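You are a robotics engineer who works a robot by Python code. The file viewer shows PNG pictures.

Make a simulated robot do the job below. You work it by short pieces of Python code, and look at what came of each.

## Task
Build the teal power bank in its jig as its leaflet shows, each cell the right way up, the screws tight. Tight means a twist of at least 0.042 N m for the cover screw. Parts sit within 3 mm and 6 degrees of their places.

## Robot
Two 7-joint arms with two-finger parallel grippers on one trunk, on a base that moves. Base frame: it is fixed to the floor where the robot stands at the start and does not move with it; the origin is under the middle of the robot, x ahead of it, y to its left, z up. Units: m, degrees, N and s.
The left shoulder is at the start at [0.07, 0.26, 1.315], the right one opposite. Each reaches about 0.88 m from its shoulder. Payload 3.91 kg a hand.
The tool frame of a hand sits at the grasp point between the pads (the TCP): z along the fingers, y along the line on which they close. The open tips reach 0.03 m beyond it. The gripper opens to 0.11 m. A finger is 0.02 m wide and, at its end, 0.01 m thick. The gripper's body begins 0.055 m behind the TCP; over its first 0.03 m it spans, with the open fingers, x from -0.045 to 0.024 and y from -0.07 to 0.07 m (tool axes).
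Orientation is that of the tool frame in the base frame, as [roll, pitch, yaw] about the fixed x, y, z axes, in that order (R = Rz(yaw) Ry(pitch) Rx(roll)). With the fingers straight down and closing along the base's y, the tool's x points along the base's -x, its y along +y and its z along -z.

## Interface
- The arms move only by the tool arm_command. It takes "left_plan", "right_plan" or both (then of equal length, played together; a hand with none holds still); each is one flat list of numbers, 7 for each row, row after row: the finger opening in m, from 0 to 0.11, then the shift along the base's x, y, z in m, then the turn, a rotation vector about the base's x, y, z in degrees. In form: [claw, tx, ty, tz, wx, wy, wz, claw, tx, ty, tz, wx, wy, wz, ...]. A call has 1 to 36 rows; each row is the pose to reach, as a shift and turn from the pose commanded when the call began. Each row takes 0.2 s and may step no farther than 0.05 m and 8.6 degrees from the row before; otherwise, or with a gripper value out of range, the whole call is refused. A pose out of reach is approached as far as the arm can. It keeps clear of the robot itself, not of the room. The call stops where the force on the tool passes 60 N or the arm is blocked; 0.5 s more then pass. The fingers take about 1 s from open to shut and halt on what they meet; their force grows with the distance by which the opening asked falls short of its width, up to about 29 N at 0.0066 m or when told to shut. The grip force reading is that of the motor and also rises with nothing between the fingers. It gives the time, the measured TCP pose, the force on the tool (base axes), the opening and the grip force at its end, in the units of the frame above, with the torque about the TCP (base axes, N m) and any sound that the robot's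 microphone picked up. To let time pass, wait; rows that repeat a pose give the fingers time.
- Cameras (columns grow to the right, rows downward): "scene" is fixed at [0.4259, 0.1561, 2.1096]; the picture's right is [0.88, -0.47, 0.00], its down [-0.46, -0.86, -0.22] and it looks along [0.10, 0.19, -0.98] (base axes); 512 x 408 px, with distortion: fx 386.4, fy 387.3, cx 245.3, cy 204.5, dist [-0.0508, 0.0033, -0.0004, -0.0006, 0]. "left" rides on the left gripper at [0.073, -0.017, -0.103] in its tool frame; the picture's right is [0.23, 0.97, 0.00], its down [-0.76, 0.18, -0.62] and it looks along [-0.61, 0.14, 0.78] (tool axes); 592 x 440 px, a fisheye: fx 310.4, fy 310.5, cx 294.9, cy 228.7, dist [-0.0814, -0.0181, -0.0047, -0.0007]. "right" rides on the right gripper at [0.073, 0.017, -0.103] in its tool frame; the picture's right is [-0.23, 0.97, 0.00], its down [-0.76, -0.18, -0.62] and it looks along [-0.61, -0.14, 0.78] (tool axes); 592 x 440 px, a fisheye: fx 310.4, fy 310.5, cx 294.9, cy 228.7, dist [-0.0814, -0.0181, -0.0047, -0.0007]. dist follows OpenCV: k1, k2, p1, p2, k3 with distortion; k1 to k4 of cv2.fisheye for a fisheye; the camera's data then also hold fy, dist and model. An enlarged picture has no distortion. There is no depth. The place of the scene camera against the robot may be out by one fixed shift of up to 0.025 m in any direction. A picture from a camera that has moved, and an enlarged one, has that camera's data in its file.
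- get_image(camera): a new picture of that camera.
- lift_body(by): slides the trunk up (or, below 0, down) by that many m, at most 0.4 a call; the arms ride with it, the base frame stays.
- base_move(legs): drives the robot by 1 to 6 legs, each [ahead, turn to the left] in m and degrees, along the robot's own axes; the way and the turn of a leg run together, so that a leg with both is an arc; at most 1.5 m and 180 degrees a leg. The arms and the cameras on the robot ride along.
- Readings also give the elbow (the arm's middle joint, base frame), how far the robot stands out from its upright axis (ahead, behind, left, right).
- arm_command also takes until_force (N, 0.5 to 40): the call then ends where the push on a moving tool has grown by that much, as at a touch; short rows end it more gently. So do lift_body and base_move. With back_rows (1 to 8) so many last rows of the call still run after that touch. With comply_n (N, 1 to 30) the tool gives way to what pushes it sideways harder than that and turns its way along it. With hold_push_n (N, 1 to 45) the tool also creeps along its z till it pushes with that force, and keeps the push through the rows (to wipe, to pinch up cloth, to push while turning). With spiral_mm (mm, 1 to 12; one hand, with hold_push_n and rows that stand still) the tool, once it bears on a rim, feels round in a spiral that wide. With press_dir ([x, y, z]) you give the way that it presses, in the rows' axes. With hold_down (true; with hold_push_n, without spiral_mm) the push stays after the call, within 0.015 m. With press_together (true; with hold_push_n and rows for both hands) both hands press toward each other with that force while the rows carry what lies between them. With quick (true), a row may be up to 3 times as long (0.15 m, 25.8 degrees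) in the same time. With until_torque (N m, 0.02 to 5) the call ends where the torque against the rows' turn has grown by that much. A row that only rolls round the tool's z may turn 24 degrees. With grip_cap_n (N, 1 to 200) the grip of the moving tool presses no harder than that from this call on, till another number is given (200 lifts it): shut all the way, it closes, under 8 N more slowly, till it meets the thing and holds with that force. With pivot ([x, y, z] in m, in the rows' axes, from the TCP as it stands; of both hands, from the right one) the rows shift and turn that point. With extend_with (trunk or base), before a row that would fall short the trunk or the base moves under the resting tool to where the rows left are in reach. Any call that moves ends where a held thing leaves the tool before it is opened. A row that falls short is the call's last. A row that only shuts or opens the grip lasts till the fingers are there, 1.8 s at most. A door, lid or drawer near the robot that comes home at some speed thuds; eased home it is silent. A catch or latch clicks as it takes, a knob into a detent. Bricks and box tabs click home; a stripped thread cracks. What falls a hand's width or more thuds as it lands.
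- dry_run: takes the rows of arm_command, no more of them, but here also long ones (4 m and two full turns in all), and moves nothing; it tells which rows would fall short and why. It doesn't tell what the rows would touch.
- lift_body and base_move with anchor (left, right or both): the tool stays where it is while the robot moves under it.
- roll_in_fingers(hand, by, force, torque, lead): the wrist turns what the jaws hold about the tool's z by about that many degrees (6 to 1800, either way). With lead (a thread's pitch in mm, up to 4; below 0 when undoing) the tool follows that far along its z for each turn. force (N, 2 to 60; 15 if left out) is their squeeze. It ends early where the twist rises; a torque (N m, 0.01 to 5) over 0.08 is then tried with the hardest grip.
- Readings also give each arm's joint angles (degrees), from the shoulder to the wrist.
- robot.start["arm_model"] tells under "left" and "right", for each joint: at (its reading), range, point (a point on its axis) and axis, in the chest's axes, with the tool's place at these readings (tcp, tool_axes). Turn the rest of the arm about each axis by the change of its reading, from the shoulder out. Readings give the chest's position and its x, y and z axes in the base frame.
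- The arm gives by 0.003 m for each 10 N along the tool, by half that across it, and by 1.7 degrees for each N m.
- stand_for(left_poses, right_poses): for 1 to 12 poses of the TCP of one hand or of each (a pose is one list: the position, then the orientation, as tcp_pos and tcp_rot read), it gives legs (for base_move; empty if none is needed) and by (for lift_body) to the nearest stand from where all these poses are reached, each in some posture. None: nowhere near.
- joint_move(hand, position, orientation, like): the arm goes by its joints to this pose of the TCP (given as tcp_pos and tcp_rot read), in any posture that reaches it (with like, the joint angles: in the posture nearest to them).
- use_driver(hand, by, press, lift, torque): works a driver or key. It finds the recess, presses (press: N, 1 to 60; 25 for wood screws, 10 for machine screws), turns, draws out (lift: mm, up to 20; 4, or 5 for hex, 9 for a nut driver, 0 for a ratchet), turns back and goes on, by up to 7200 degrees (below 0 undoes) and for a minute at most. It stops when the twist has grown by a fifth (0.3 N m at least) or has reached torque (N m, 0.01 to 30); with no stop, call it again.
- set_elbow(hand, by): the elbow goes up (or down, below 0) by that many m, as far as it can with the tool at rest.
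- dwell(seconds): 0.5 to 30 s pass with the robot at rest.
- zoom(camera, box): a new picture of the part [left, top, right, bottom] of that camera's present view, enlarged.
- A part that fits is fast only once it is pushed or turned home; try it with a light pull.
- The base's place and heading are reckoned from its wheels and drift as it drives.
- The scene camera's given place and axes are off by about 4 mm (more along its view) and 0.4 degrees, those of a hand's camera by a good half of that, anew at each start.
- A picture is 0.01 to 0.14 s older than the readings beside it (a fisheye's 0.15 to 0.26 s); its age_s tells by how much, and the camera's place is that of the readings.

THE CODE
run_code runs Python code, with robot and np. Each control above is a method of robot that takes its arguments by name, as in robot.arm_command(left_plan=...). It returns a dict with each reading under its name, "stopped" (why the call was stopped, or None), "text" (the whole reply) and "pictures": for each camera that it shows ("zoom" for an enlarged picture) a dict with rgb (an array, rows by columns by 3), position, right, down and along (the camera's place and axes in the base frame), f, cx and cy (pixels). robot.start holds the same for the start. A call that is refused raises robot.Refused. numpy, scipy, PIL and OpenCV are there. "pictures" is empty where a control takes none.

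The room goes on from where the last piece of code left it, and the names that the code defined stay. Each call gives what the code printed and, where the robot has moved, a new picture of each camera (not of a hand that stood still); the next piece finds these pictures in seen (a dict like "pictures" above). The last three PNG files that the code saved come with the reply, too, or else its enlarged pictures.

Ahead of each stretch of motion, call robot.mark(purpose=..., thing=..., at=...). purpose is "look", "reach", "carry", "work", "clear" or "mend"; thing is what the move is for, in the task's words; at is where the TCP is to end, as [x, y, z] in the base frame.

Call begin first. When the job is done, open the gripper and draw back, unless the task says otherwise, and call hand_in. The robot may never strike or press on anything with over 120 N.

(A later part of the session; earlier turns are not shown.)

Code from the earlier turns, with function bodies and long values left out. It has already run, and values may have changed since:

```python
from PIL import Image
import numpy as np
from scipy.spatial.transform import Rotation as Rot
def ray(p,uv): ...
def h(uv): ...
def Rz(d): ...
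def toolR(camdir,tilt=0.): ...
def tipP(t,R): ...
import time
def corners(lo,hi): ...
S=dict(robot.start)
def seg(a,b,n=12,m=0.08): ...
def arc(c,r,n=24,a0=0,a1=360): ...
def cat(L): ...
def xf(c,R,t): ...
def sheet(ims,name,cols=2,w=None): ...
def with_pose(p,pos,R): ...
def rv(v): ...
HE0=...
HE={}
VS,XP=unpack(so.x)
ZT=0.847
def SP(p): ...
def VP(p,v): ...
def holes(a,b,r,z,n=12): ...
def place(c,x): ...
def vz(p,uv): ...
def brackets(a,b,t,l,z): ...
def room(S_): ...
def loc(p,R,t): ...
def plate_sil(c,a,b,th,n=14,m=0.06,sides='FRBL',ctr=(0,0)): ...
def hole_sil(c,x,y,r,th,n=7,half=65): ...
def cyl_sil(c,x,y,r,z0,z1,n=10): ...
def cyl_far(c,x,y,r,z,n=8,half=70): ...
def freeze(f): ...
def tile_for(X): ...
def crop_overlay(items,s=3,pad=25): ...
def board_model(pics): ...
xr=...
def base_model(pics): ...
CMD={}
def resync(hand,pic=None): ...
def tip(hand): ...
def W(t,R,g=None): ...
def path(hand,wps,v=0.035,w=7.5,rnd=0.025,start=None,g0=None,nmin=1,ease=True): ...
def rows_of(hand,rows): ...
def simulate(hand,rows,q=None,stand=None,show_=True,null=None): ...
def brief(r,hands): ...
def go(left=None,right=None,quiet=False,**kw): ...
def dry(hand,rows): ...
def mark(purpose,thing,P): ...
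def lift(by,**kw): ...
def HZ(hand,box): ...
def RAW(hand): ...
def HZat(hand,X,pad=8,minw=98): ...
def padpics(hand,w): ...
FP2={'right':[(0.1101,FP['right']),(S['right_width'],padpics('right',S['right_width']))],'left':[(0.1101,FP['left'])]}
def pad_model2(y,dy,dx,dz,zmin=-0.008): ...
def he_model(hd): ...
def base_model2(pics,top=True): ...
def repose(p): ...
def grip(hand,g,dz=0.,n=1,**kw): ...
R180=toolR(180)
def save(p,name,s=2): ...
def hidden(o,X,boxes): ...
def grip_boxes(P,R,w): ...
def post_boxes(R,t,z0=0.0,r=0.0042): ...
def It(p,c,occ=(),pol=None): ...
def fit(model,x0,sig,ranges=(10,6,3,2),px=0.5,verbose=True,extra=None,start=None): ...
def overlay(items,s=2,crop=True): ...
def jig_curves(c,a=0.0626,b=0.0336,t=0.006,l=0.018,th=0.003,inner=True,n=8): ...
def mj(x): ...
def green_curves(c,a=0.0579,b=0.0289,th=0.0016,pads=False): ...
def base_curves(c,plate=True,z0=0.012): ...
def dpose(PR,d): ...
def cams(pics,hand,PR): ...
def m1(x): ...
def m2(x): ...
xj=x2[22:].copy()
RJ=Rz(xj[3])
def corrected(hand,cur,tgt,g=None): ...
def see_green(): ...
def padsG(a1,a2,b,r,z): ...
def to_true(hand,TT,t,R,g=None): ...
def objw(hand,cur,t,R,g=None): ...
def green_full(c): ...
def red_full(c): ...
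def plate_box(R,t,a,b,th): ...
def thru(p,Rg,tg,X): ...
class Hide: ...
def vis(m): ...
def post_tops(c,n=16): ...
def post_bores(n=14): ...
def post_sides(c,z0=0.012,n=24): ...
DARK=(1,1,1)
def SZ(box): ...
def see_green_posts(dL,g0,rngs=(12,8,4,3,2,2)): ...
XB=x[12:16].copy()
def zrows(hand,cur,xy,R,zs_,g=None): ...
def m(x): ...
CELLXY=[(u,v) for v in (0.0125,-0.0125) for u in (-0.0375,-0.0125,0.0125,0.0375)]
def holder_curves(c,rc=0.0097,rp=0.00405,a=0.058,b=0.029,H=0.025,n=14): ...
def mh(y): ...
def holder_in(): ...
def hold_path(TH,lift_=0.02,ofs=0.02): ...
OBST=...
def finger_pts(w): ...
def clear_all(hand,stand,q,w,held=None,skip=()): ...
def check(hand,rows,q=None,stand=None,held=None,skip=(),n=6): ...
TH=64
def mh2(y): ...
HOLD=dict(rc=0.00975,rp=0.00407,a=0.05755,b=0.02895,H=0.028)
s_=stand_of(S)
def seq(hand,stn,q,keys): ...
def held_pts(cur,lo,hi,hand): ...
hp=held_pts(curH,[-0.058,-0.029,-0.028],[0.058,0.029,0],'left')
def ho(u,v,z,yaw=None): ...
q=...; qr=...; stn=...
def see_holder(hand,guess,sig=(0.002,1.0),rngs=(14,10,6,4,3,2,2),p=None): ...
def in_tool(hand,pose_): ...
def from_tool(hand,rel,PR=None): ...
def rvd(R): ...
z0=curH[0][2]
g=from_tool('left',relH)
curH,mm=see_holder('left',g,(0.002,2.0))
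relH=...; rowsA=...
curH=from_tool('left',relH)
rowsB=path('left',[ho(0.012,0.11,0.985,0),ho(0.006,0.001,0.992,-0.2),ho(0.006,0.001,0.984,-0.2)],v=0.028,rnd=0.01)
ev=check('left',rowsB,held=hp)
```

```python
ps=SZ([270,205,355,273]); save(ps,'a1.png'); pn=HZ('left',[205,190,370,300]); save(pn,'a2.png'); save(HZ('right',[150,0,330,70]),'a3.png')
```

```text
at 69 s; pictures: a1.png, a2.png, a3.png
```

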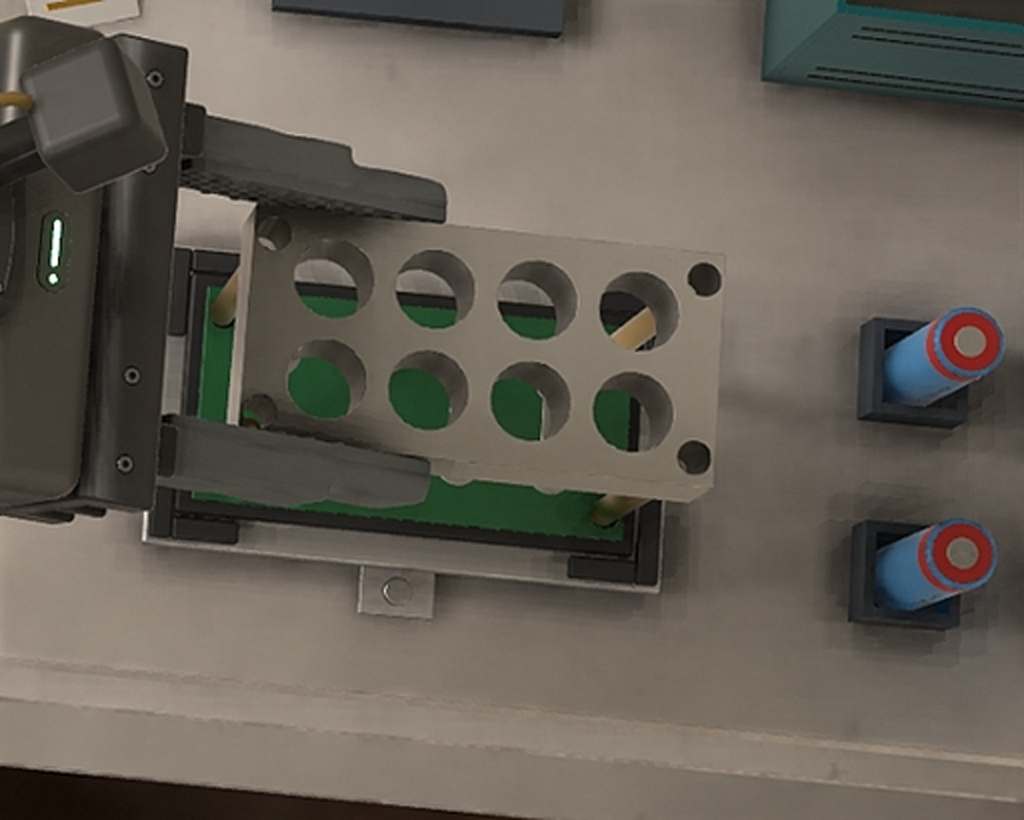

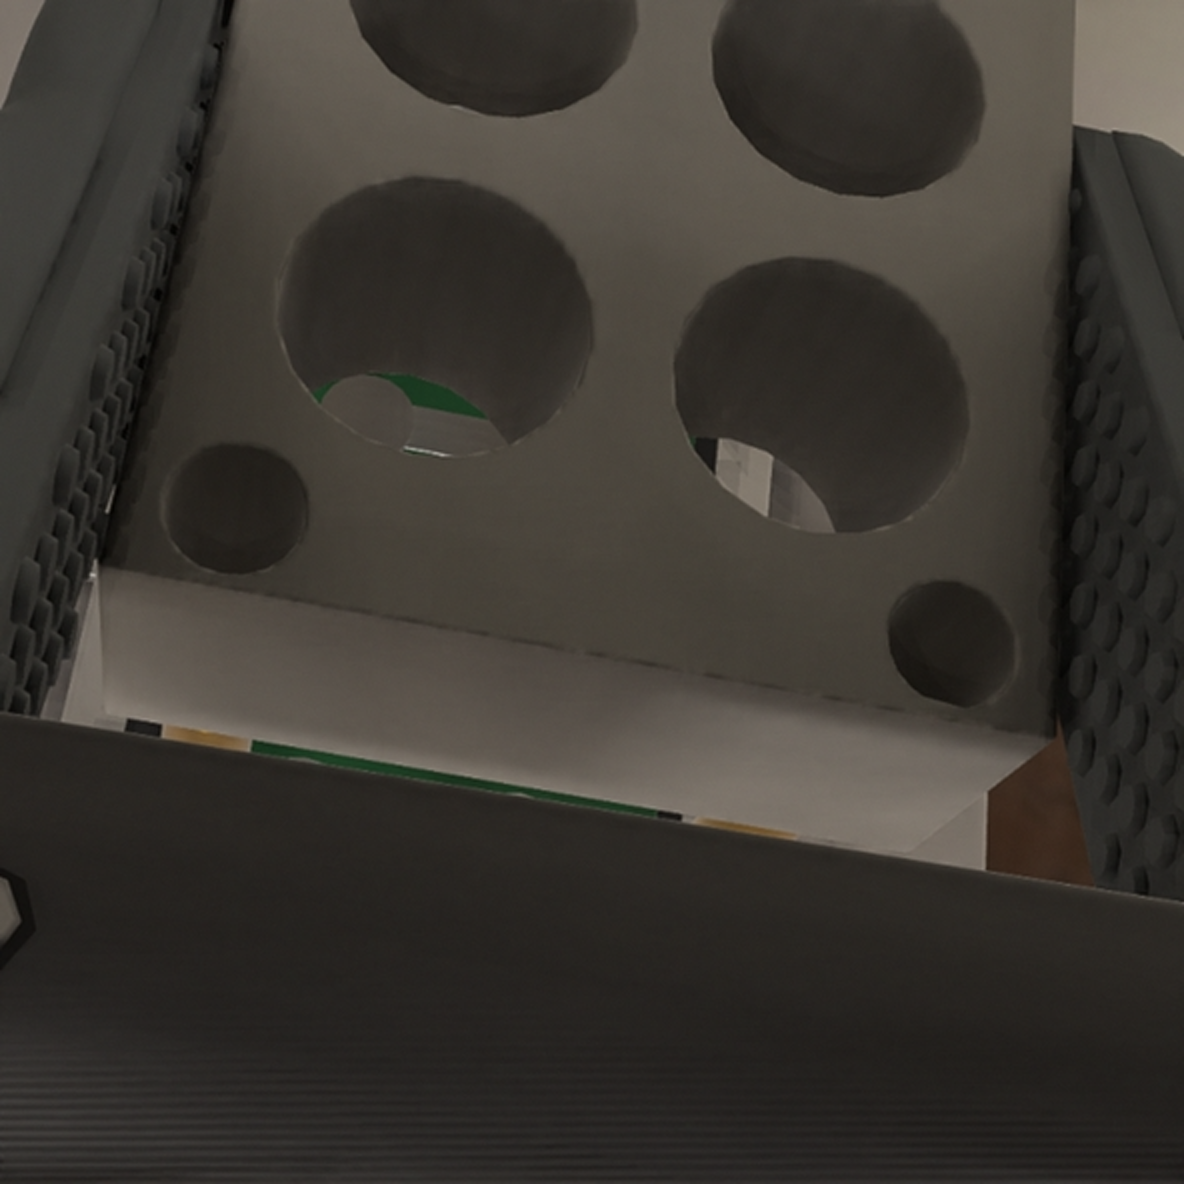

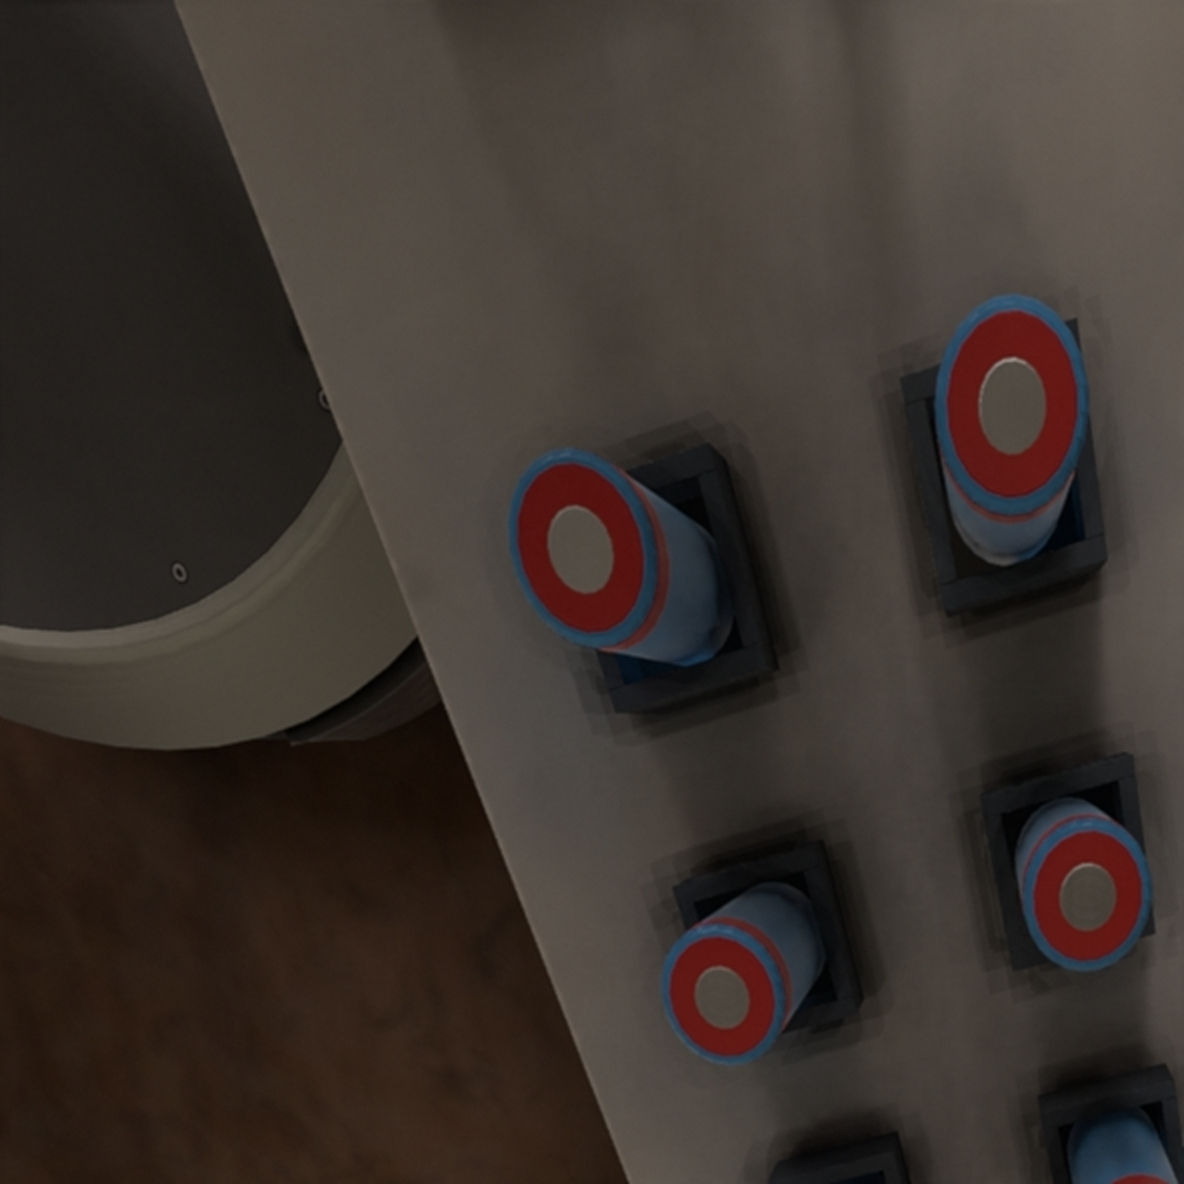

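```python
ps2=SZ([335,200,420,268]); ps3=SZ([275,150,395,235])
pH=HZ('left',[215,60,370,275]); pRed=HZ('left',[20,135,120,262]); pSh=HZ('left',[108,12,230,150]); pCl=HZ('left',[250,12,350,92])
qC=HZ('right',[195,0,360,205]); qS=HZ('right',[380,0,520,100]); qW=HZ('right',[0,0,592,440])
CELLS=np.array([[u,v] for v in (0.0268,-0.0285) for u in (0.140,0.190,0.240,0.290)])
def cell_top(xy,z,r1=0.0075,r2=0.004): return cat([arc([xy[0],xy[1],z],r1,14),arc([xy[0],xy[1],z+0.0005],r2,8)])
def holder_hide(Rh,th):
    def f(p,X):
        o=loc(p,Rh,th); d=(X-th)@Rh-o; inside=np.zeros(len(X),bool); hole=None
        qs=[]
        for z in (0,-0.028):
            s=(z-o[2])/d[:,2]; q=o+d*s[:,None]; qs.append(q); inside|=(np.abs(q[:,0])<0.0585)&(np.abs(q[:,1])<0.030)&(s<1)
        thru_=np.zeros(len(X),bool)
        for u,v in CELLXY: thru_|=(np.hypot(qs[0][:,0]-u,qs[0][:,1]-v)<0.009)&(np.hypot(qs[1][:,0]-u,qs[1][:,1]-v)<0.009)
        return inside&~thru_
    return Hide(f)
def shell_curves(c,a,b,H,t=0.002): return cat([plate_sil(c,a,b,0,18,sides=''.join(s for s in 'FRBL' if not {'F':c[1]<-b,'B':c[1]>b,'L':c[0]<-a,'R':c[0]>a}[s]) or 'F'),plate_sil(c,a,b,H,18,sides=''.join(s for s in 'FRBL' if {'F':c[1]<-b,'B':c[1]>b,'L':c[0]<-a,'R':c[0]>a}[s]) or 'F')])
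def big_model(x):
    TL=dpose(CMD['left'],x[0:6]); TR=dpose(CMD['right'],x[6:12]); th=x[12:15]; Rh=rv(x[15:18]); tb=x[18:21]; Rb_=Rz(x[21]); tg=np.r_[x[22:24],x[20]+0.0016]; Rg=Rz(x[24])
    sc=dpose(VS['s'],x[25:31]); cl=x[31:47].reshape(8,2); cz=x[47]; sh=x[48:55]; Rr=Rz(xr[3]); tr=xr[:3]
    gl=grip_boxes(*TL,S['left_width']); gr=grip_boxes(*TR,S['right_width']); gs=gl+gr+[(TL[1],TL[0],[-0.05,-0.066,-0.25],[0.10,0.066,-0.055]),(TR[1],TR[0],[-0.05,-0.066,-0.35],[0.10,0.066,-0.055])]
    hh=holder_hide(Rh,th); out=[]; a,b,c_=[with_pose(p,*sc) for p in (ps,ps2,ps3)]; lH,lN,lR,lS,lC=cams([pH,pn,pRed,pSh,pCl],'left',TL); rC,rS,rW=cams([qC,qS,qW],'right',TR)
    hc=xf(holder_curves(None,HOLD['rc'],HOLD['rp'],HOLD['a'],HOLD['b'],n=16),Rh,th)
    out+=[It(a,hc,gs),It(lH,hc,gl),It(lN,hc,gl)]
    for p,g in ((a,gs),(lN,gl),(rW,gr)):
        out.append(It(p,xf(post_sides(loc(p,Rb_,tb),0.005,60),Rb_,tb),g+[hh]+post_boxes(Rb_,tb,r=0.0022)))
        out.append(It(p,xf(green_full(loc(p,Rg,tg)),Rg,tg),g+[hh]+post_boxes(Rb_,tb)))
        out.append(It(p,xf(jig_curves(loc(p,RJ,xj[:3]),*xj[4:9],inner=False),RJ,xj[:3]),g+[hh]+post_boxes(Rb_,tb),DARK))
    for p,g in ((c_,gs),(lR,gl)): out.append(It(p,xf(red_full(loc(p,Rr,tr)),Rr,tr),g))
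    ct=cat([cell_top(xy,cz,x[55],x[56]) for xy in cl])
    for p,g in ((b,gs),(lC,gl+[hh]),(rC,gr)): out.append(It(p,ct,g))
    Rs=Rz(sh[3])
    for p,g in ((c_,gs),(lS,gl),(rW,gr)): out.append(It(p,xf(shell_curves(loc(p,Rs,sh[:3]),*sh[4:7]),Rs,sh[:3]),g))
    return out
g=from_tool('left',relH); dL0=np.array([-0.003,0.001,-0.003,-0.5,-0.1,-0.4]); TL0=dpose(CMD['left'],dL0); g=from_tool('left',relH,TL0)
x0=np.r_[dL0,-0.001,0.001,-0.002,0.3,-0.1,-0.2,g[0],rvd(g[1]),XB,XB[:2],XB[3],np.zeros(6),CELLS.ravel(),0.913,0.1596,0.1378,0.9325,-1.0,0.062,0.033,0.085,0.0075,0.004]
sg=[0.002]*3+[0.3]*3+[0.002]*3+[0.3]*3+[0.002]*3+[0.5]*3+[0.0004,0.0004,0.0005,0.2]+[0.0005,0.0005,0.3]+[0.002]*3+[0.1]*3+[0.001]*16+[0.001]+[0.002,0.002,0.002,1,0.001,0.001,0.002]+[0.0005,0.0005]
t0=time.time(); x,sd=fit(big_model,x0,sg,ranges=(8,6,4,3,2,2)); print(time.time()-t0)
print('L',x[:6]*1000,'R',x[6:12]*1000,'\nholder',x[12:18]*1000,sd[12:18]*1000,'\nbase',x[18:22]*1000,'green',x[22:25]*1000,'\nscene',x[25:31]*1000,'\ncells',x[31:48]*1000,'\nshell',x[48:57]*1000)
o=overlay(big_model(x),1); sheet(o,'a1.png',3,600)
```

```text
fit: 1618 edges, median 0.21 px, inliers 93% | 157:0.13 210:0.20 85:0.47 84:0.18 27:0.33 24:0.32 164:0.36 40:0.35 56:0.54 128:0.13 99:0.32 68:0.15 132:0.24 148:0.15 64:0.51 68:0.13 64:0.14
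4.083296537399292
L [  -3.3692    1.5932   -2.5077 -595.6856 -150.737  -490.1901] R [  -1.5126   -0.2281   -0.6995  537.2547 -230.1276  -76.1098] 
holder [   2.7549    2.2896  981.5799 -541.625  -131.4773 -684.0416] [ 0.1528  0.1512  0.2838 96.9277 73.3394 43.1986] 
base [  4.1693   2.4113 857.2524  98.36  ] green [  3.782    2.2312 -78.4592] 
scene [ 0.2921 -1.3643 -1.7021 73.1732 -2.6497  3.493 ] 
cells [139.7802  26.8376 189.8834  26.7552 239.9832  26.6302 290.0354  26.4737 139.7222 -28.2433 189.799  -28.3589 239.9182 -28.4991 290.0831 -28.6442 912.5034] 
shell [  158.6599   137.4221   932.8648 -1350.7532    62.0481    33.7869    84.3879     7.6523     4.0362]
at 69 s; pictures: none, as the robot has not moved
```

View /workdir/runs/start0/a1.png

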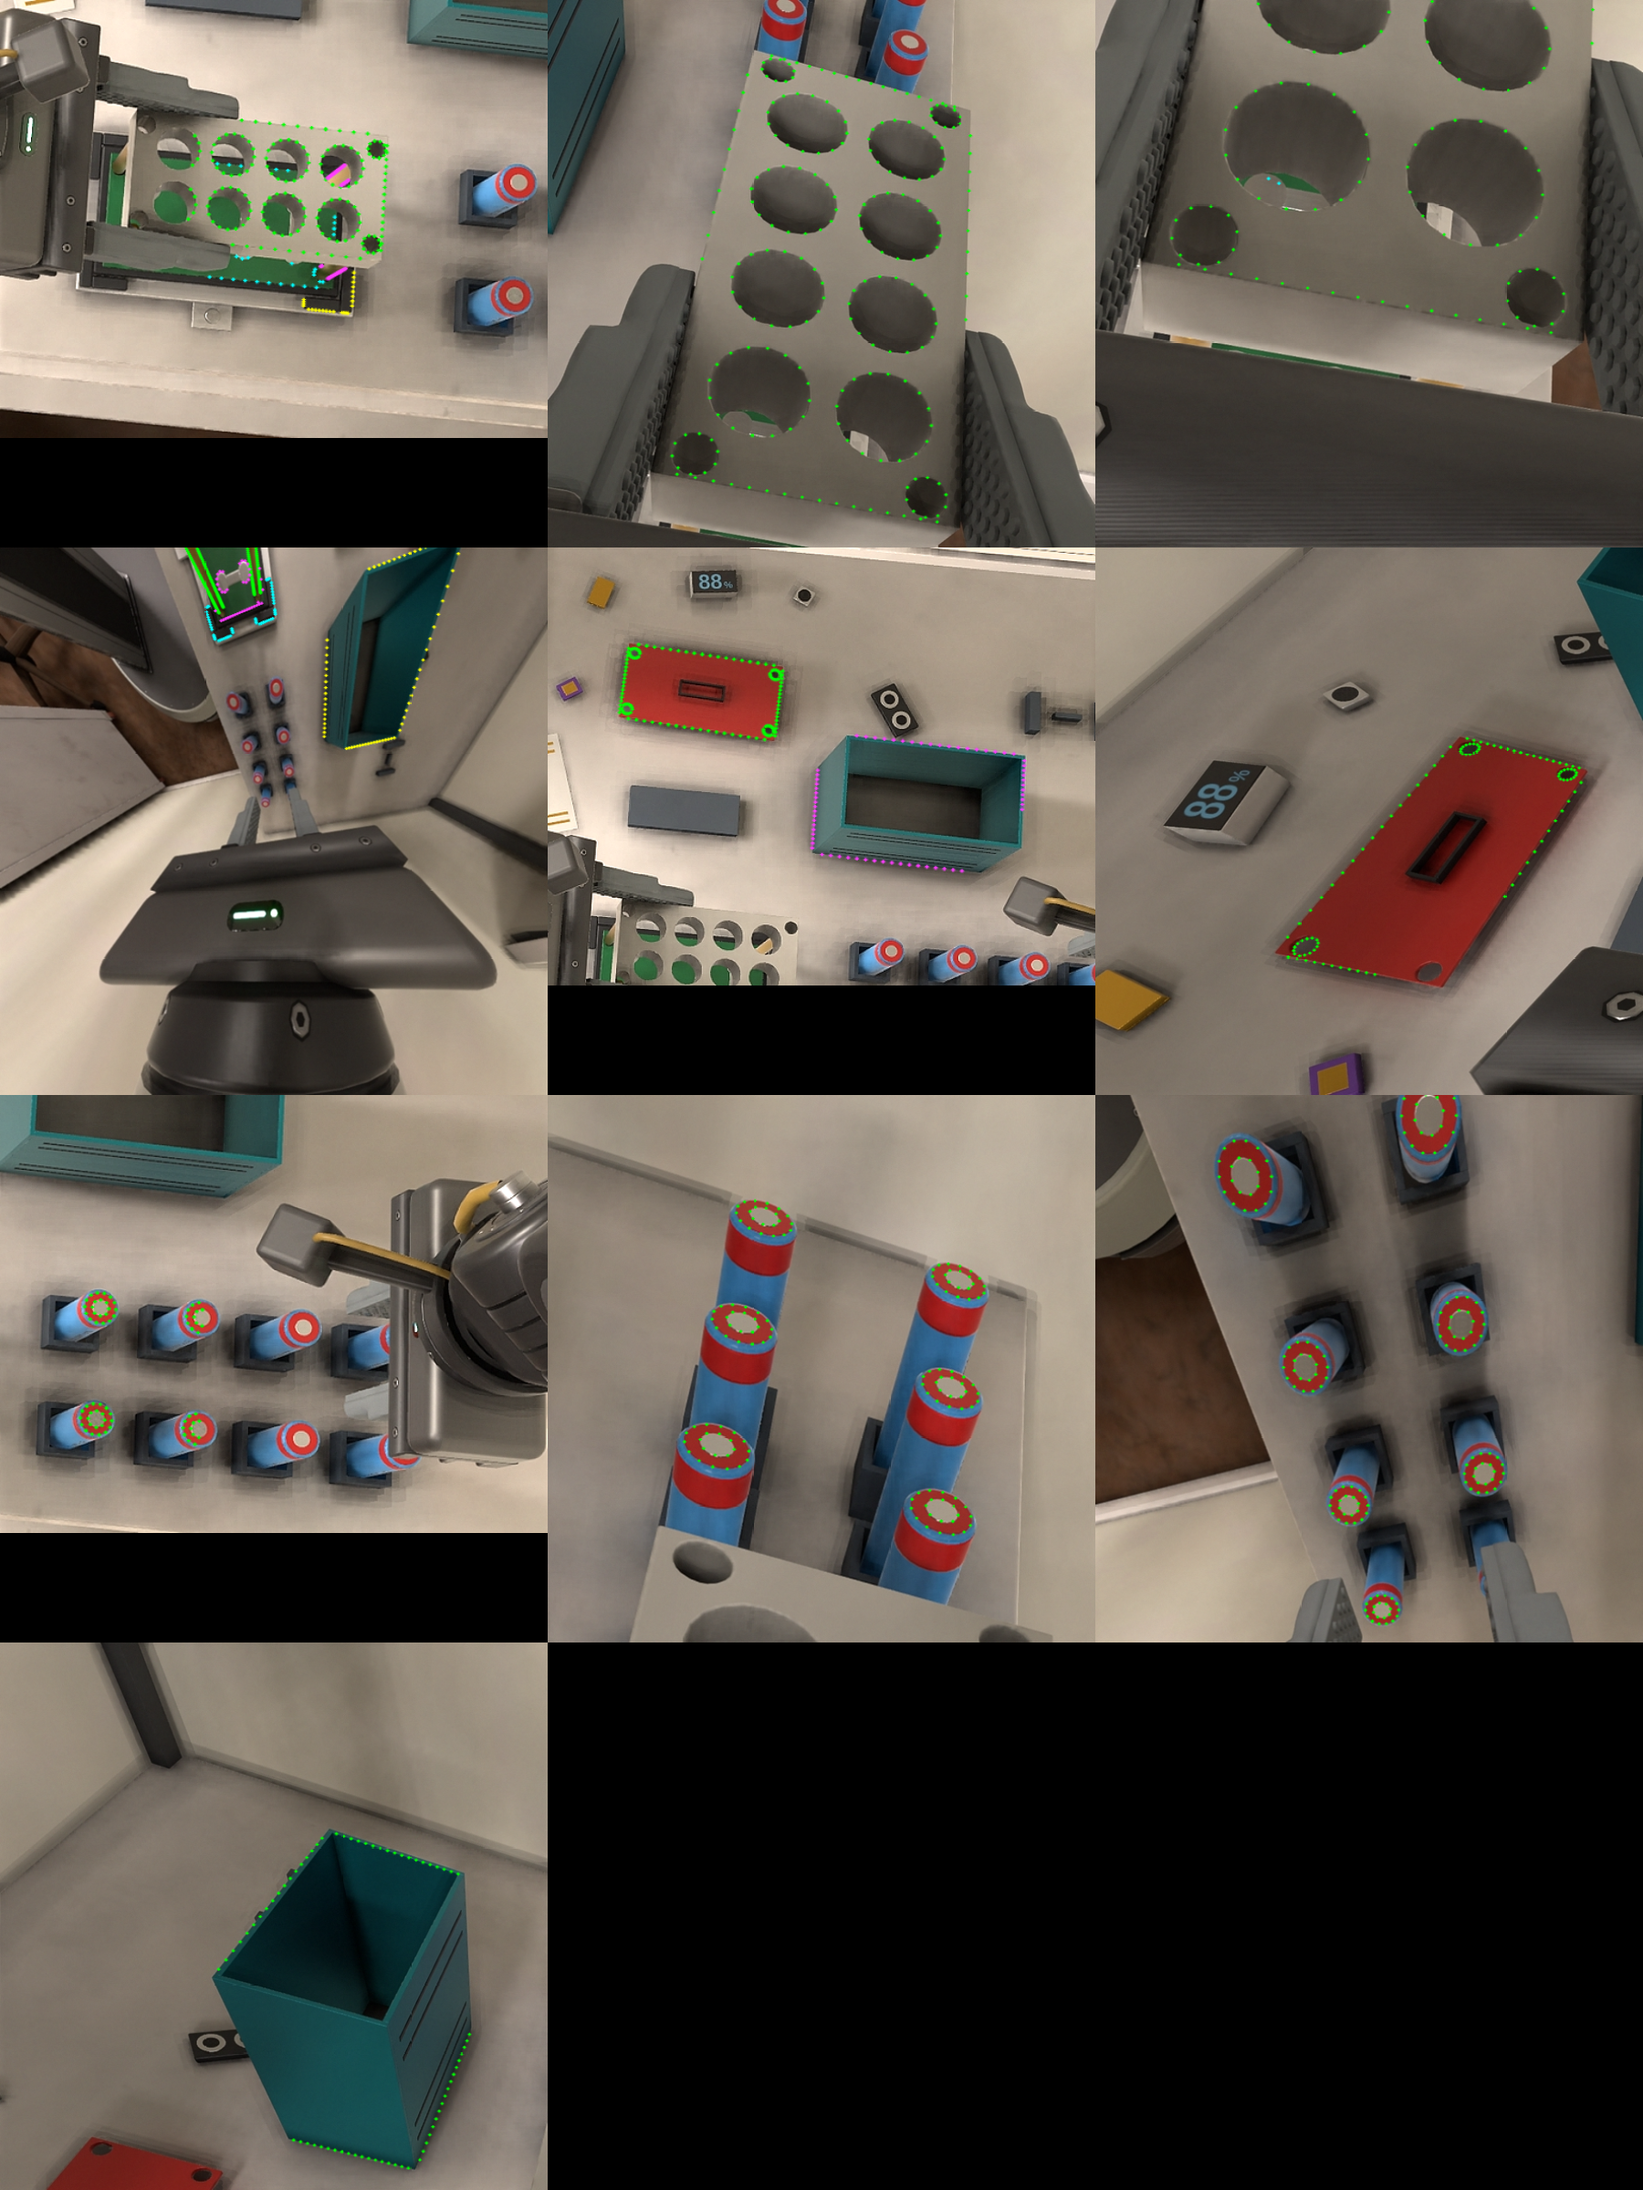

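```python
XBIG=x.copy(); VS['s']=dpose(VS['s'],x[25:31]); CELLS=x[31:47].reshape(8,2).copy(); CZ=x[47]; XSH=x[48:55].copy(); CR1,CR2=x[55:57]
TL=dpose(CMD['left'],x[:6]); dL=x[:6].copy(); dR=x[6:12].copy(); lN=cams([pn],'left',TL)[0]
for uv in ([[163,733],[251,746]],[[693,823],[798,836]]):
    d=ray(lN,h(uv)); o=lN['position']; dm=d[:,:2]/np.linalg.norm(d[:,:2],axis=1,keepdims=True); mid=dm.mean(0); mid/=np.linalg.norm(mid)
    s=(x[18]-0.053-o[0])/mid[0]; print('post centre',(o[:2]+mid*s)*1000,'radius',s*np.linalg.norm(dm[0]-dm[1])/2*1000,'at z',o[2]+s*d[:,2].mean()/np.linalg.norm(d[:,:2],axis=1).mean())
curH=(x[12:15].copy(),rv(x[15:18])); print((curH[0]+np.array([[-0.053,0.022,-0.028],[-0.053,-0.022,-0.028]])@curH[1].T)*1000)
```

```text
post centre [-48.8307  24.8986] radius 3.454917104200292 at z 0.9323508994443686
post centre [-48.8307 -19.4282] radius 3.38639288322311 at z 0.9318586983789231
[[-49.9156  24.6541 953.2489]
 [-50.4414 -19.3408 953.6642]]
at 69 s; pictures: none, as the robot has not moved
```

```python
XB=np.array([0.0041,0.00245,0.8571,-0.15]); BASE=(XB[:3].copy(),Rz(XB[3])); b=BASE[0]
zz=[0.9805,0.9795,0.9785,0.9775,0.9765,0.9754,0.9743,0.9732,0.972,0.970,0.967]+list(np.arange(0.9625,0.895,-0.005))+[0.8935,0.891,0.8893,0.888,0.8868,0.8856,0.8844]
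print(len(zz)); rows=zrows('left',curH,b,BASE[1],zz); check('left',rows,held=hp,skip=('postsL','postsR'))
r=go(left=rows,until_force=5)
```

```text
32
left 32 rows err 0.0000 margin 29 end [  29.   30.  -85.   92.    3.   -8. -143.] [-0.48  0.01  1.11] screws 27@31 bench 30@31 tray 40@31 cells 62@25 phone 68@31 shell 75@25
left tip [-10.7   2.4 879.1] off [-0.7  0.7  0.2] [-0.  0.  0.] w 57.8 grip 28.9 F [ 0.4 -0.3  0.5] M [-0.05 -0.06 -0.04]
   q [29, 31, -85, 93, 2, -7, -143] elbow [-0.49  0.01  1.11] clear 0.033 bench trunk 1.408
   t 76.3 stopped: stopped in row 32 (left hand): the force on the tool changed by as much as was asked; the commanded pose now lies on the row's line, as far along as the tool got ["left joints allow a turn about the tool's z of: [50.0, -360.0]", "stopped in row 32 (left hand): the force on the tool changed by as much as was asked; the commanded pose now lies on the row's line, as far along as the tool got"]
at 76 s; pictures: scene, left
```

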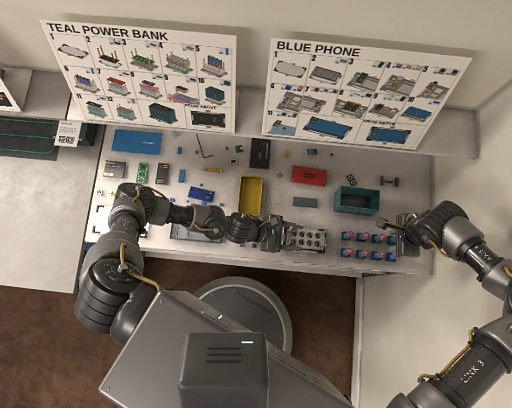

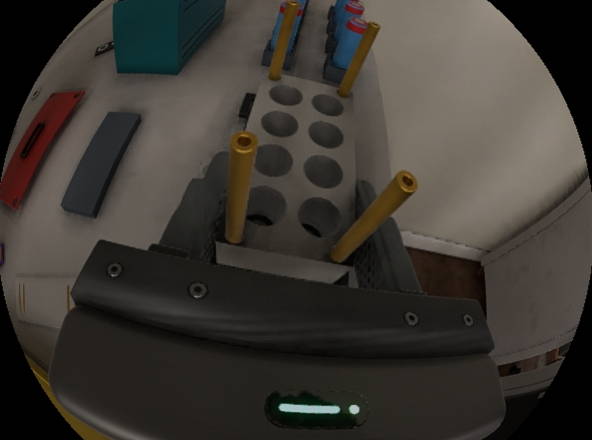

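```python
def stack_items(p,tb,Rb_,th,Rh,occ,z0=0.034):
    c=loc(p,Rb_,tb)
    return [It(p,xf(holder_curves(None,HOLD['rc'],HOLD['rp'],HOLD['a'],HOLD['b'],n=16)[0:2],Rh,th),occ+post_boxes(Rb_,tb,r=0.0046)),
            It(p,xf(cat([post_sides(c,z0,16),post_tops(c,10)]),Rb_,tb),occ+post_boxes(Rb_,tb,r=0.0022))]
pH=HZ('left',[205,0,425,275]); pH2=HZ('left',[215,120,425,275])
def m(x):
    TL=dpose(CMD['left'],x[:6]); gb=grip_boxes(*TL,S['left_width']); out=[]
    for p in cams([pH,pH2],'left',TL): out+=stack_items(p,x[12:15],Rz(x[15]),x[6:9],rv(x[9:12]),gb)
    return out
x,sd=fit(m,np.r_[-0.001,0,-0.003,0,0,0,b[0],b[1],0.888,0,0,0,XB],[0.002]*3+[0.3]*3+[0.002]*3+[0.7]*3+[0.0003,0.0003,0.0003,0.15],ranges=(14,10,6,4,3,2,2)); print(x[:6]*1000,x[6:12]*1000,x[12:]*1000); dL=x[:6].copy()
sheet(overlay(m(x),1),'a1.png',2)
```

```text
fit: 551 edges, median 0.28 px, inliers 91% | 164:0.21 159:0.35 143:0.24 85:0.29
[  -0.1525    0.6771   -1.7556  -76.3506  -41.4326 -109.2584] [  3.999    2.1582 888.9396 150.2851 142.0319 -63.2711] [   4.0832    2.4413  857.0509 -117.0584]
at 76 s; pictures: a1.png
```

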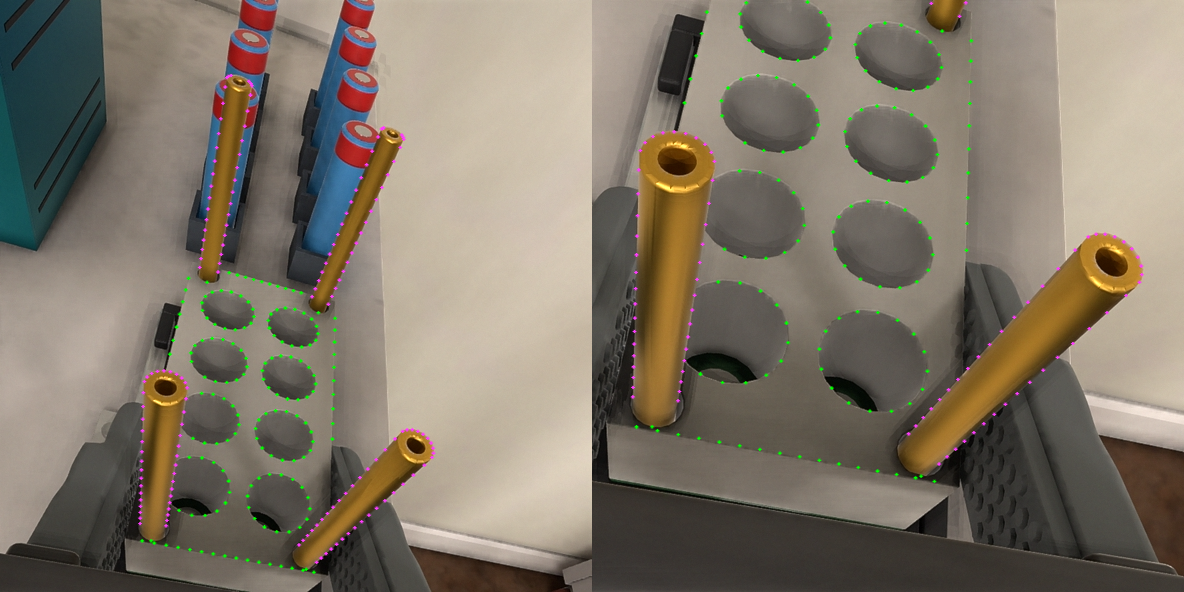

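```python
XH=np.r_[x[6:9],x[11]]
OBST['stack']=([-0.056,-0.03,ZT],[0.064,0.034,0.89])
OBST['postsL']=([-0.053,-0.024,ZT],[-0.045,0.029,0.947])
def cycle_R(C,cell,start,ph_=180):
    e=np.array([np.cos(np.radians(ph_)),np.sin(np.radians(ph_)),0]); u,v=CELLS[cell]
    a=path('right',[W([u,v,0.93],R180),W([u,v,0.893],R180)],start=start)
    b_=path('right',[W([u,v,0.935],R180),W([u-0.03,v*0.7,0.985],toolR(180,12)),W(np.array(C)-0.0105*e,toolR(ph_,90))],start=a[-1][:2],rnd=0.015)
    c=path('right',[W(np.array(C)-0.06*e,toolR(ph_,90)),W([0.2,0.0,0.98],toolR(180,30))],start=b_[-1][:2])
    return a+b_+c
for C in [(-0.04,0.015,1.02),(-0.08,0.015,1.02),(-0.06,0.04,1.02),(-0.06,0.04,1.06)]:
    print(C); q=S['right_joint angles']; stt=CMD['right']
    for cell in (2,6,3,7):
        rows=cycle_R(C,cell,stt); ev=check('right',rows,q=q,skip=('cells',),n=2); q=ev[-1][0]; stt=rows[-1][:2]
```

```text
(-0.04, 0.015, 1.02)
right 31 rows err 0.0000 margin 16 end [  88.   31. -126.   82.  -39.   30. -149.] [ 0.36 -0.2   1.38] wall 9@28 postsR 26@19
right 33 rows err 0.0000 margin 13 end [  90.   30. -130.   82.  -34.   31. -146.] [ 0.36 -0.2   1.39] wall 9@13 postsR 26@21
right 33 rows err 0.0000 margin 7 end [  91.   30. -132.   83.  -32.   31. -145.] [ 0.36 -0.2   1.39] wall 12@30 postsR 26@21
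right 33 rows err 0.0000 margin 5 end [  92.   29. -136.   83.  -28.   32. -143.] [ 0.36 -0.19  1.4 ] wall 7@13 postsR 26@21
(-0.08, 0.015, 1.02)
right 31 rows err 0.0000 margin 16 end [  88.   31. -125.   82.  -39.   30. -149.] [ 0.36 -0.2   1.38] wall 9@29 postsR 26@19
right 33 rows err 0.0000 margin 14 end [  90.   30. -130.   82.  -34.   31. -146.] [ 0.36 -0.2   1.39] wall 10@0 postsR 26@21
right 33 rows err 0.0000 margin 7 end [  91.   30. -132.   83.  -33.   31. -145.] [ 0.36 -0.2   1.39] wall 12@30 postsR 26@21
right 33 rows err 0.0000 margin 6 end [  92.   29. -135.   83.  -29.   32. -143.] [ 0.36 -0.19  1.4 ] wall 8@12 postsR 26@21
(-0.06, 0.04, 1.02)
right 31 rows err 0.0000 margin 16 end [  88.   31. -125.   82.  -39.   30. -149.] [ 0.36 -0.2   1.38] wall 9@30 postsR 26@20
right 33 rows err 0.0000 margin 14 end [  90.   30. -130.   82.  -34.   31. -146.] [ 0.36 -0.2   1.39] wall 10@0 postsR 26@22
right 33 rows err 0.0000 margin 7 end [  91.   30. -132.   83.  -32.   31. -145.] [ 0.36 -0.2   1.39] wall 13@31 postsR 26@22
right 33 rows err 0.0000 margin 5 end [  92.   29. -135.   83.  -29.   32. -143.] [ 0.36 -0.19  1.4 ] wall 11@12 postsR 26@22
(-0.06, 0.04, 1.06)
right 31 rows err 0.0000 margin 16 end [  88.   31. -125.   82.  -39.   30. -149.] [ 0.36 -0.2   1.38] wall 9@29 shell 40@4
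right 33 rows err 0.0000 margin 14 end [  90.   30. -130.   82.  -34.   31. -146.] [ 0.36 -0.2   1.39] wall 10@0 postsR 64@15
right 33 rows err 0.0000 margin 7 end [  91.   30. -132.   83.  -33.   31. -145.] [ 0.36 -0.2   1.39] wall 13@30 shell 59@6
right 33 rows err 0.0000 margin 6 end [  92.   29. -135.   83.  -29.   32. -143.] [ 0.36 -0.19  1.4 ] wall 9@12 postsR 66@22
at 76 s; pictures: none, as the robot has not moved
```

```python
def WJ(j6,R,g=None): return (np.array(j6,float)+0.19*R[:,2],R,g)
def to_hand(C,cell,g=None):
    u,v=CELLS[cell]; j=np.array(C)+[0.0105+0.22,0,0]
    return [W([u,v,0.94],R180,g),WJ([min(u-0.01,j[0]+0.02),(v+j[1])/2,1.195],toolR(180,8)),WJ([j[0],j[1],1.16],toolR(180,40)),WJ([j[0],j[1],1.09],toolR(180,68)),WJ(j,toolR(180,90))]
def from_hand(C,cell,g=None,zh=0.935):
    u,v=CELLS[cell]; j=np.array(C)+[0.0105+0.22,0,0]
    return [WJ(j+[0.025,0,0.004],toolR(180,90),g),WJ(j+[0.025,0,0.07],toolR(180,68)),WJ(j+[0.02,0,0.135],toolR(180,38)),WJ([min(u,j[0]+0.03),(v+j[1])/2,1.175],toolR(180,5)),W([u,v,zh],R180)]
for C in [(-0.05,0.015,1.02),(-0.08,0.015,1.02),(-0.08,0.04,1.02)]:
    print(C); q=S['right_joint angles']; stt=path('right',[W([*CELLS[2],0.935],R180)])[-1][:2]
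    for cell,nx in ((2,6),(6,3),(3,7),(7,1)):
        a=path('right',[W([*CELLS[cell],0.893],R180)],start=stt); b_=path('right',to_hand(C,cell),start=a[-1][:2],rnd=0.02,w=8.2); c=path('right',from_hand(C,nx),start=b_[-1][:2],w=8.2)
        rows=a+b_+c; ev=check('right',rows,q=q,skip=('cells',),n=3); print('     ',len(a),len(b_),len(c),ev[len(a)+len(b_)-1][0].round(0)); q=ev[-1][0]; stt=rows[-1][:2]
```

```text
(-0.05, 0.015, 1.02)
right 33 rows err 0.0000 margin 16 end [  90.   25. -131.   93.  -49.   -2. -138.] [ 0.34 -0.17  1.39] postsR 26@17 wall 34@32 shell 40@1
      2 16 15 [  56.   21.  -99.   68.  -16.   63. -142.]
right 34 rows err 0.0000 margin 13 end [  89.   21. -134.   74.  -46.   11. -147.] [ 0.32 -0.15  1.38] postsR 26@17 wall 35@3 shell 51@31
      2 16 16 [  56.   21. -100.   68.  -14.   63. -141.]
right 35 rows err 0.0000 margin 11 end [  91.   27. -136.   88.  -45.    3. -144.] [ 0.35 -0.19  1.39] wall 22@34 postsR 26@18 shell 55@5
      2 17 16 [  57.   21. -100.   68.  -13.   63. -140.]
right 33 rows err 0.0000 margin 11 end [  90.   13. -133.   84.  -47.    4. -133.] [ 0.28 -0.12  1.39] wall 24@3 postsR 26@18 shell 45@32
      2 17 14 [  57.   21. -101.   68.  -11.   63. -138.]
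(-0.08, 0.015, 1.02)
right 33 rows err 0.0000 margin 16 end [  89.   25. -130.   93.  -49.   -2. -138.] [ 0.34 -0.18  1.38] postsR 25@25 wall 34@32 shell 40@1
      2 16 15 [  55.   19.  -99.   70.  -15.   59. -141.]
right 35 rows err 0.0000 margin 13 end [  89.   21. -134.   74.  -47.   10. -147.] [ 0.32 -0.16  1.38] postsR 22@26 wall 35@3 postsL 47@13
      2 16 17 [  55.   19.  -99.   70.  -14.   59. -140.]
right 37 rows err 0.0000 margin 12 end [  91.   28. -135.   88.  -46.    3. -145.] [ 0.35 -0.19  1.39] wall 21@36 postsR 22@28 postsL 47@15
      2 18 17 [  56.   19. -100.   70.  -12.   59. -139.]
right 34 rows err 0.0000 margin 12 end [  90.   14. -132.   84.  -48.    4. -134.] [ 0.28 -0.13  1.38] wall 22@3 postsR 23@28 shell 45@33
      2 18 14 [  56.   19. -101.   70.  -11.   59. -138.]
(-0.08, 0.04, 1.02)
right 34 rows err 0.0000 margin 16 end [  90.   25. -131.   93.  -49.   -2. -138.] [ 0.34 -0.17  1.38] postsR 22@26 wall 34@33 shell 40@1
      2 16 16 [  56.   16.  -98.   62.  -17.   63. -141.]
right 35 rows err 0.0000 margin 13 end [  89.   21. -134.   74.  -47.   10. -147.] [ 0.32 -0.15  1.38] postsR 22@26 wall 35@3 shell 44@30
      2 16 17 [  56.   16.  -98.   63.  -16.   63. -140.]
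right 37 rows err 0.0000 margin 12 end [  91.   28. -135.   88.  -45.    3. -144.] [ 0.35 -0.19  1.39] wall 22@36 postsR 23@28 postsL 47@15
      2 18 17 [  56.   16.  -99.   63.  -14.   63. -139.]
right 34 rows err 0.0000 margin 11 end [  90.   13. -133.   84.  -48.    4. -133.] [ 0.28 -0.12  1.39] postsR 23@28 wall 23@3 shell 44@31
      2 18 14 [  56.   16. -100.   63.  -13.   63. -138.]
at 76 s; pictures: none, as the robot has not moved
```

```python
CC=np.array([-0.05,0.015,1.02]); RLh=toolR(0,90); RRh=toolR(180,90); R0=toolR(0)
def to_hand(C,cell,g=None):
    u,v=CELLS[cell]; j=np.array(C)+[0.0105+0.22,0,0]
    return [W([u,v,0.955],R180,g),WJ([min(u-0.01,j[0]+0.02),(v+j[1])/2,1.222],toolR(180,8)),WJ([j[0],j[1],1.195],toolR(180,38)),WJ([j[0],j[1],1.115],toolR(180,68)),WJ(j,RRh)]
mark('clear','cell holder',tipP([-0.05,0.005,0.93],toolR(0,TH)))
r=grip('left',0.068)
t=tip('left')
rowsL=path('left',[W([t[0]-0.012,t[1],0.92],CMD['left'][1]),W([-0.075,0.004,0.985],toolR(0,75),0.06),W(CC-[0.0445,0,0],RLh,0.034)],v=0.025,rnd=0.015)
rowsR=path('right',[W([CELLS[2][0]+0.001,CELLS[2][1],0.93],R180,0.034)],v=0.012)
check('left',rowsL); check('right',rowsR,skip=('cells',))
mark('reach','first cell',tipP([*CELLS[2],0.893],R180))
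r=go(left=rowsL,right=rowsR)
```

```text
left tip [-10.9   2.6 878.8] off [-0.8  1.  -0.1] [-0.  0.  0.] w 67.6 grip 0.0 F [ 0.5 -0.8 -0.3] M [-0.01 -0.02 -0.01]
   q [29, 31, -85, 93, 2, -7, -143] elbow [-0.49  0.01  1.11] clear 0.033 bench trunk 1.408
   t 76.8 stopped: None ['left_mean force: [0.18, -0.09, 0.9]', 'right_mean force: [-0.06, -0.4, 0.19]', "left joints allow a turn about the tool's z of: [50.0, -360.0]"]
left 9 rows err 0.0000 margin 27 end [  22.   47.  -79.  108.   15.   17. -145.] [-0.59 -0.    1.15] stack 1@0 postsL 6@3 screws 37@0 bench 41@0 tray 50@0 postsR 61@0
right 8 rows err 0.0000 margin 17 end [  88.   18. -130.   79.  -50.    5. -142.] [ 0.31 -0.14  1.37] wall 40@0 shell 45@7 postsR 133@7 shelf 144@7 leaf 155@7 bench 168@7
left tip [ -93.8   16.6 1018.6] off [ 0.7  1.6 -1.2] [ 0.2  0.5 -0.1] w 34.1 grip 0.0 F [0.  0.7 0.5] M [ 0.02 -0.01  0.04]
   q [22, 47, -79, 108, 15, 17, -145] elbow [-0.59 -0.    1.15] clear 0.124 bench trunk 1.408
right tip [239.8  27.6 930.4] off [-1.1  1.   0.4] [-0.1  0.1 -0.2] w 35.0 grip 0.1 F [ 0.1  0.2 -0.4] M [-0.01 -0.01  0.02]
   q [88, 18, -130, 79, -50, 5, -142] elbow [ 0.31 -0.15  1.37] clear 0.066 wall trunk 1.408
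   t 79.0 stopped: None ["left joints allow a turn about the tool's z of: [30.0, -330.0]", "right joints allow a turn about the tool's z of: [330.0, -40.0]"]
at 79 s; pictures: scene, right, left
```

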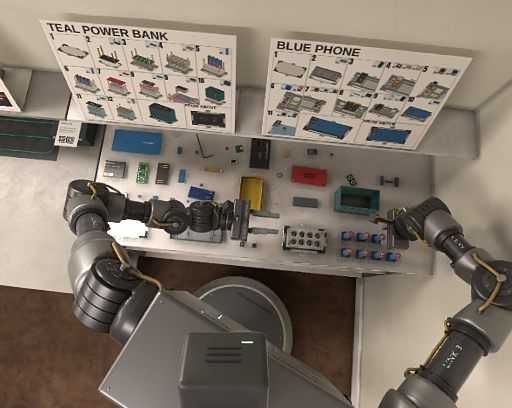

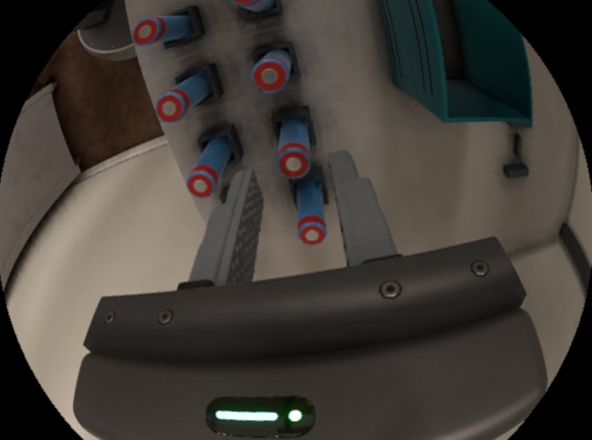

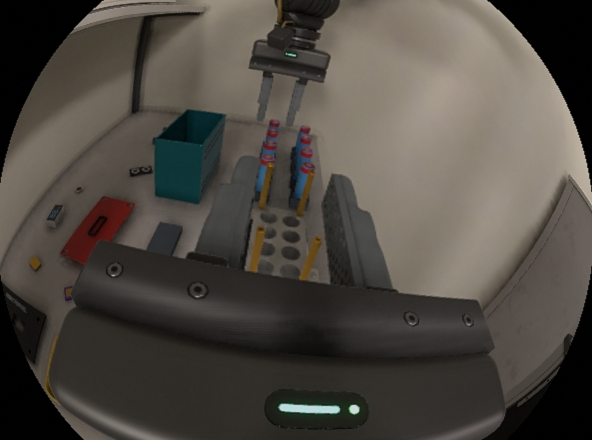

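```python
for hd in ('left','right'):
    FP2[hd].append((S[hd+'_width'],padpics(hd,S[hd+'_width'])))
    def hm(x,hd=hd):
        pos=x[:3]; R=rv(x[3:6])@HE0[hd][1]; out=[]
        for k,(w,pp) in enumerate(FP2[hd]):
            for s,p in zip((-1,1),pp):
                y_=s*(w+x[7+k])/2+s*x[6]; cs=[seg([-0.01,y_,0.0298],[0.01,y_,0.0298],14,0.1),seg([-0.0098,y_,0.028],[-0.0098,y_,-0.008],18,0.02)]
                if s*(pos[1]-y_)<-0.012: out.append((with_pose(p,pos,R),cat(cs)))
        return out
    xx,sd=fit(hm,np.r_[HE0[hd][0],0,0,0,0.0003,0,0,0],[0.003]*3+[0.25]*3+[0.0004]+[0.00015]*3,ranges=(6,4,3,2),start=np.r_[HE[hd][0],rvd(HE[hd][1]@HE0[hd][1].T),0.0004,0,0,0]); print(hd,xx*1000,sd*1000)
    sheet(overlay(hm(xx),1)[-2:],'a1.png' if hd=='left' else 'a2.png',2)
```

```text
fit: 159 edges, median 0.27 px, inliers 86% | 32:0.16 32:0.47 31:0.43 32:0.38 32:0.19
left [  75.0963  -16.7107 -104.6995   18.9183  185.9774 -195.6924    0.7488   -0.0371    0.0183    0.0504] [  0.3419   0.1694   0.4089  43.1745 122.2751  53.0991   0.1103   0.1357   0.09     0.1323]
fit: 153 edges, median 0.10 px, inliers 96% | 32:0.04 32:0.23 32:0.04 27:0.10 30:0.19
right [  71.0528   17.3535 -101.827   255.7923  132.2879  -29.8807    0.583     0.0385   -0.0516    0.033 ] [ 0.2755  0.1845  0.3901 49.7254 91.876  53.1112  0.1165  0.1219  0.0946  0.1406]
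at 79 s; pictures: a1.png, a2.png
```

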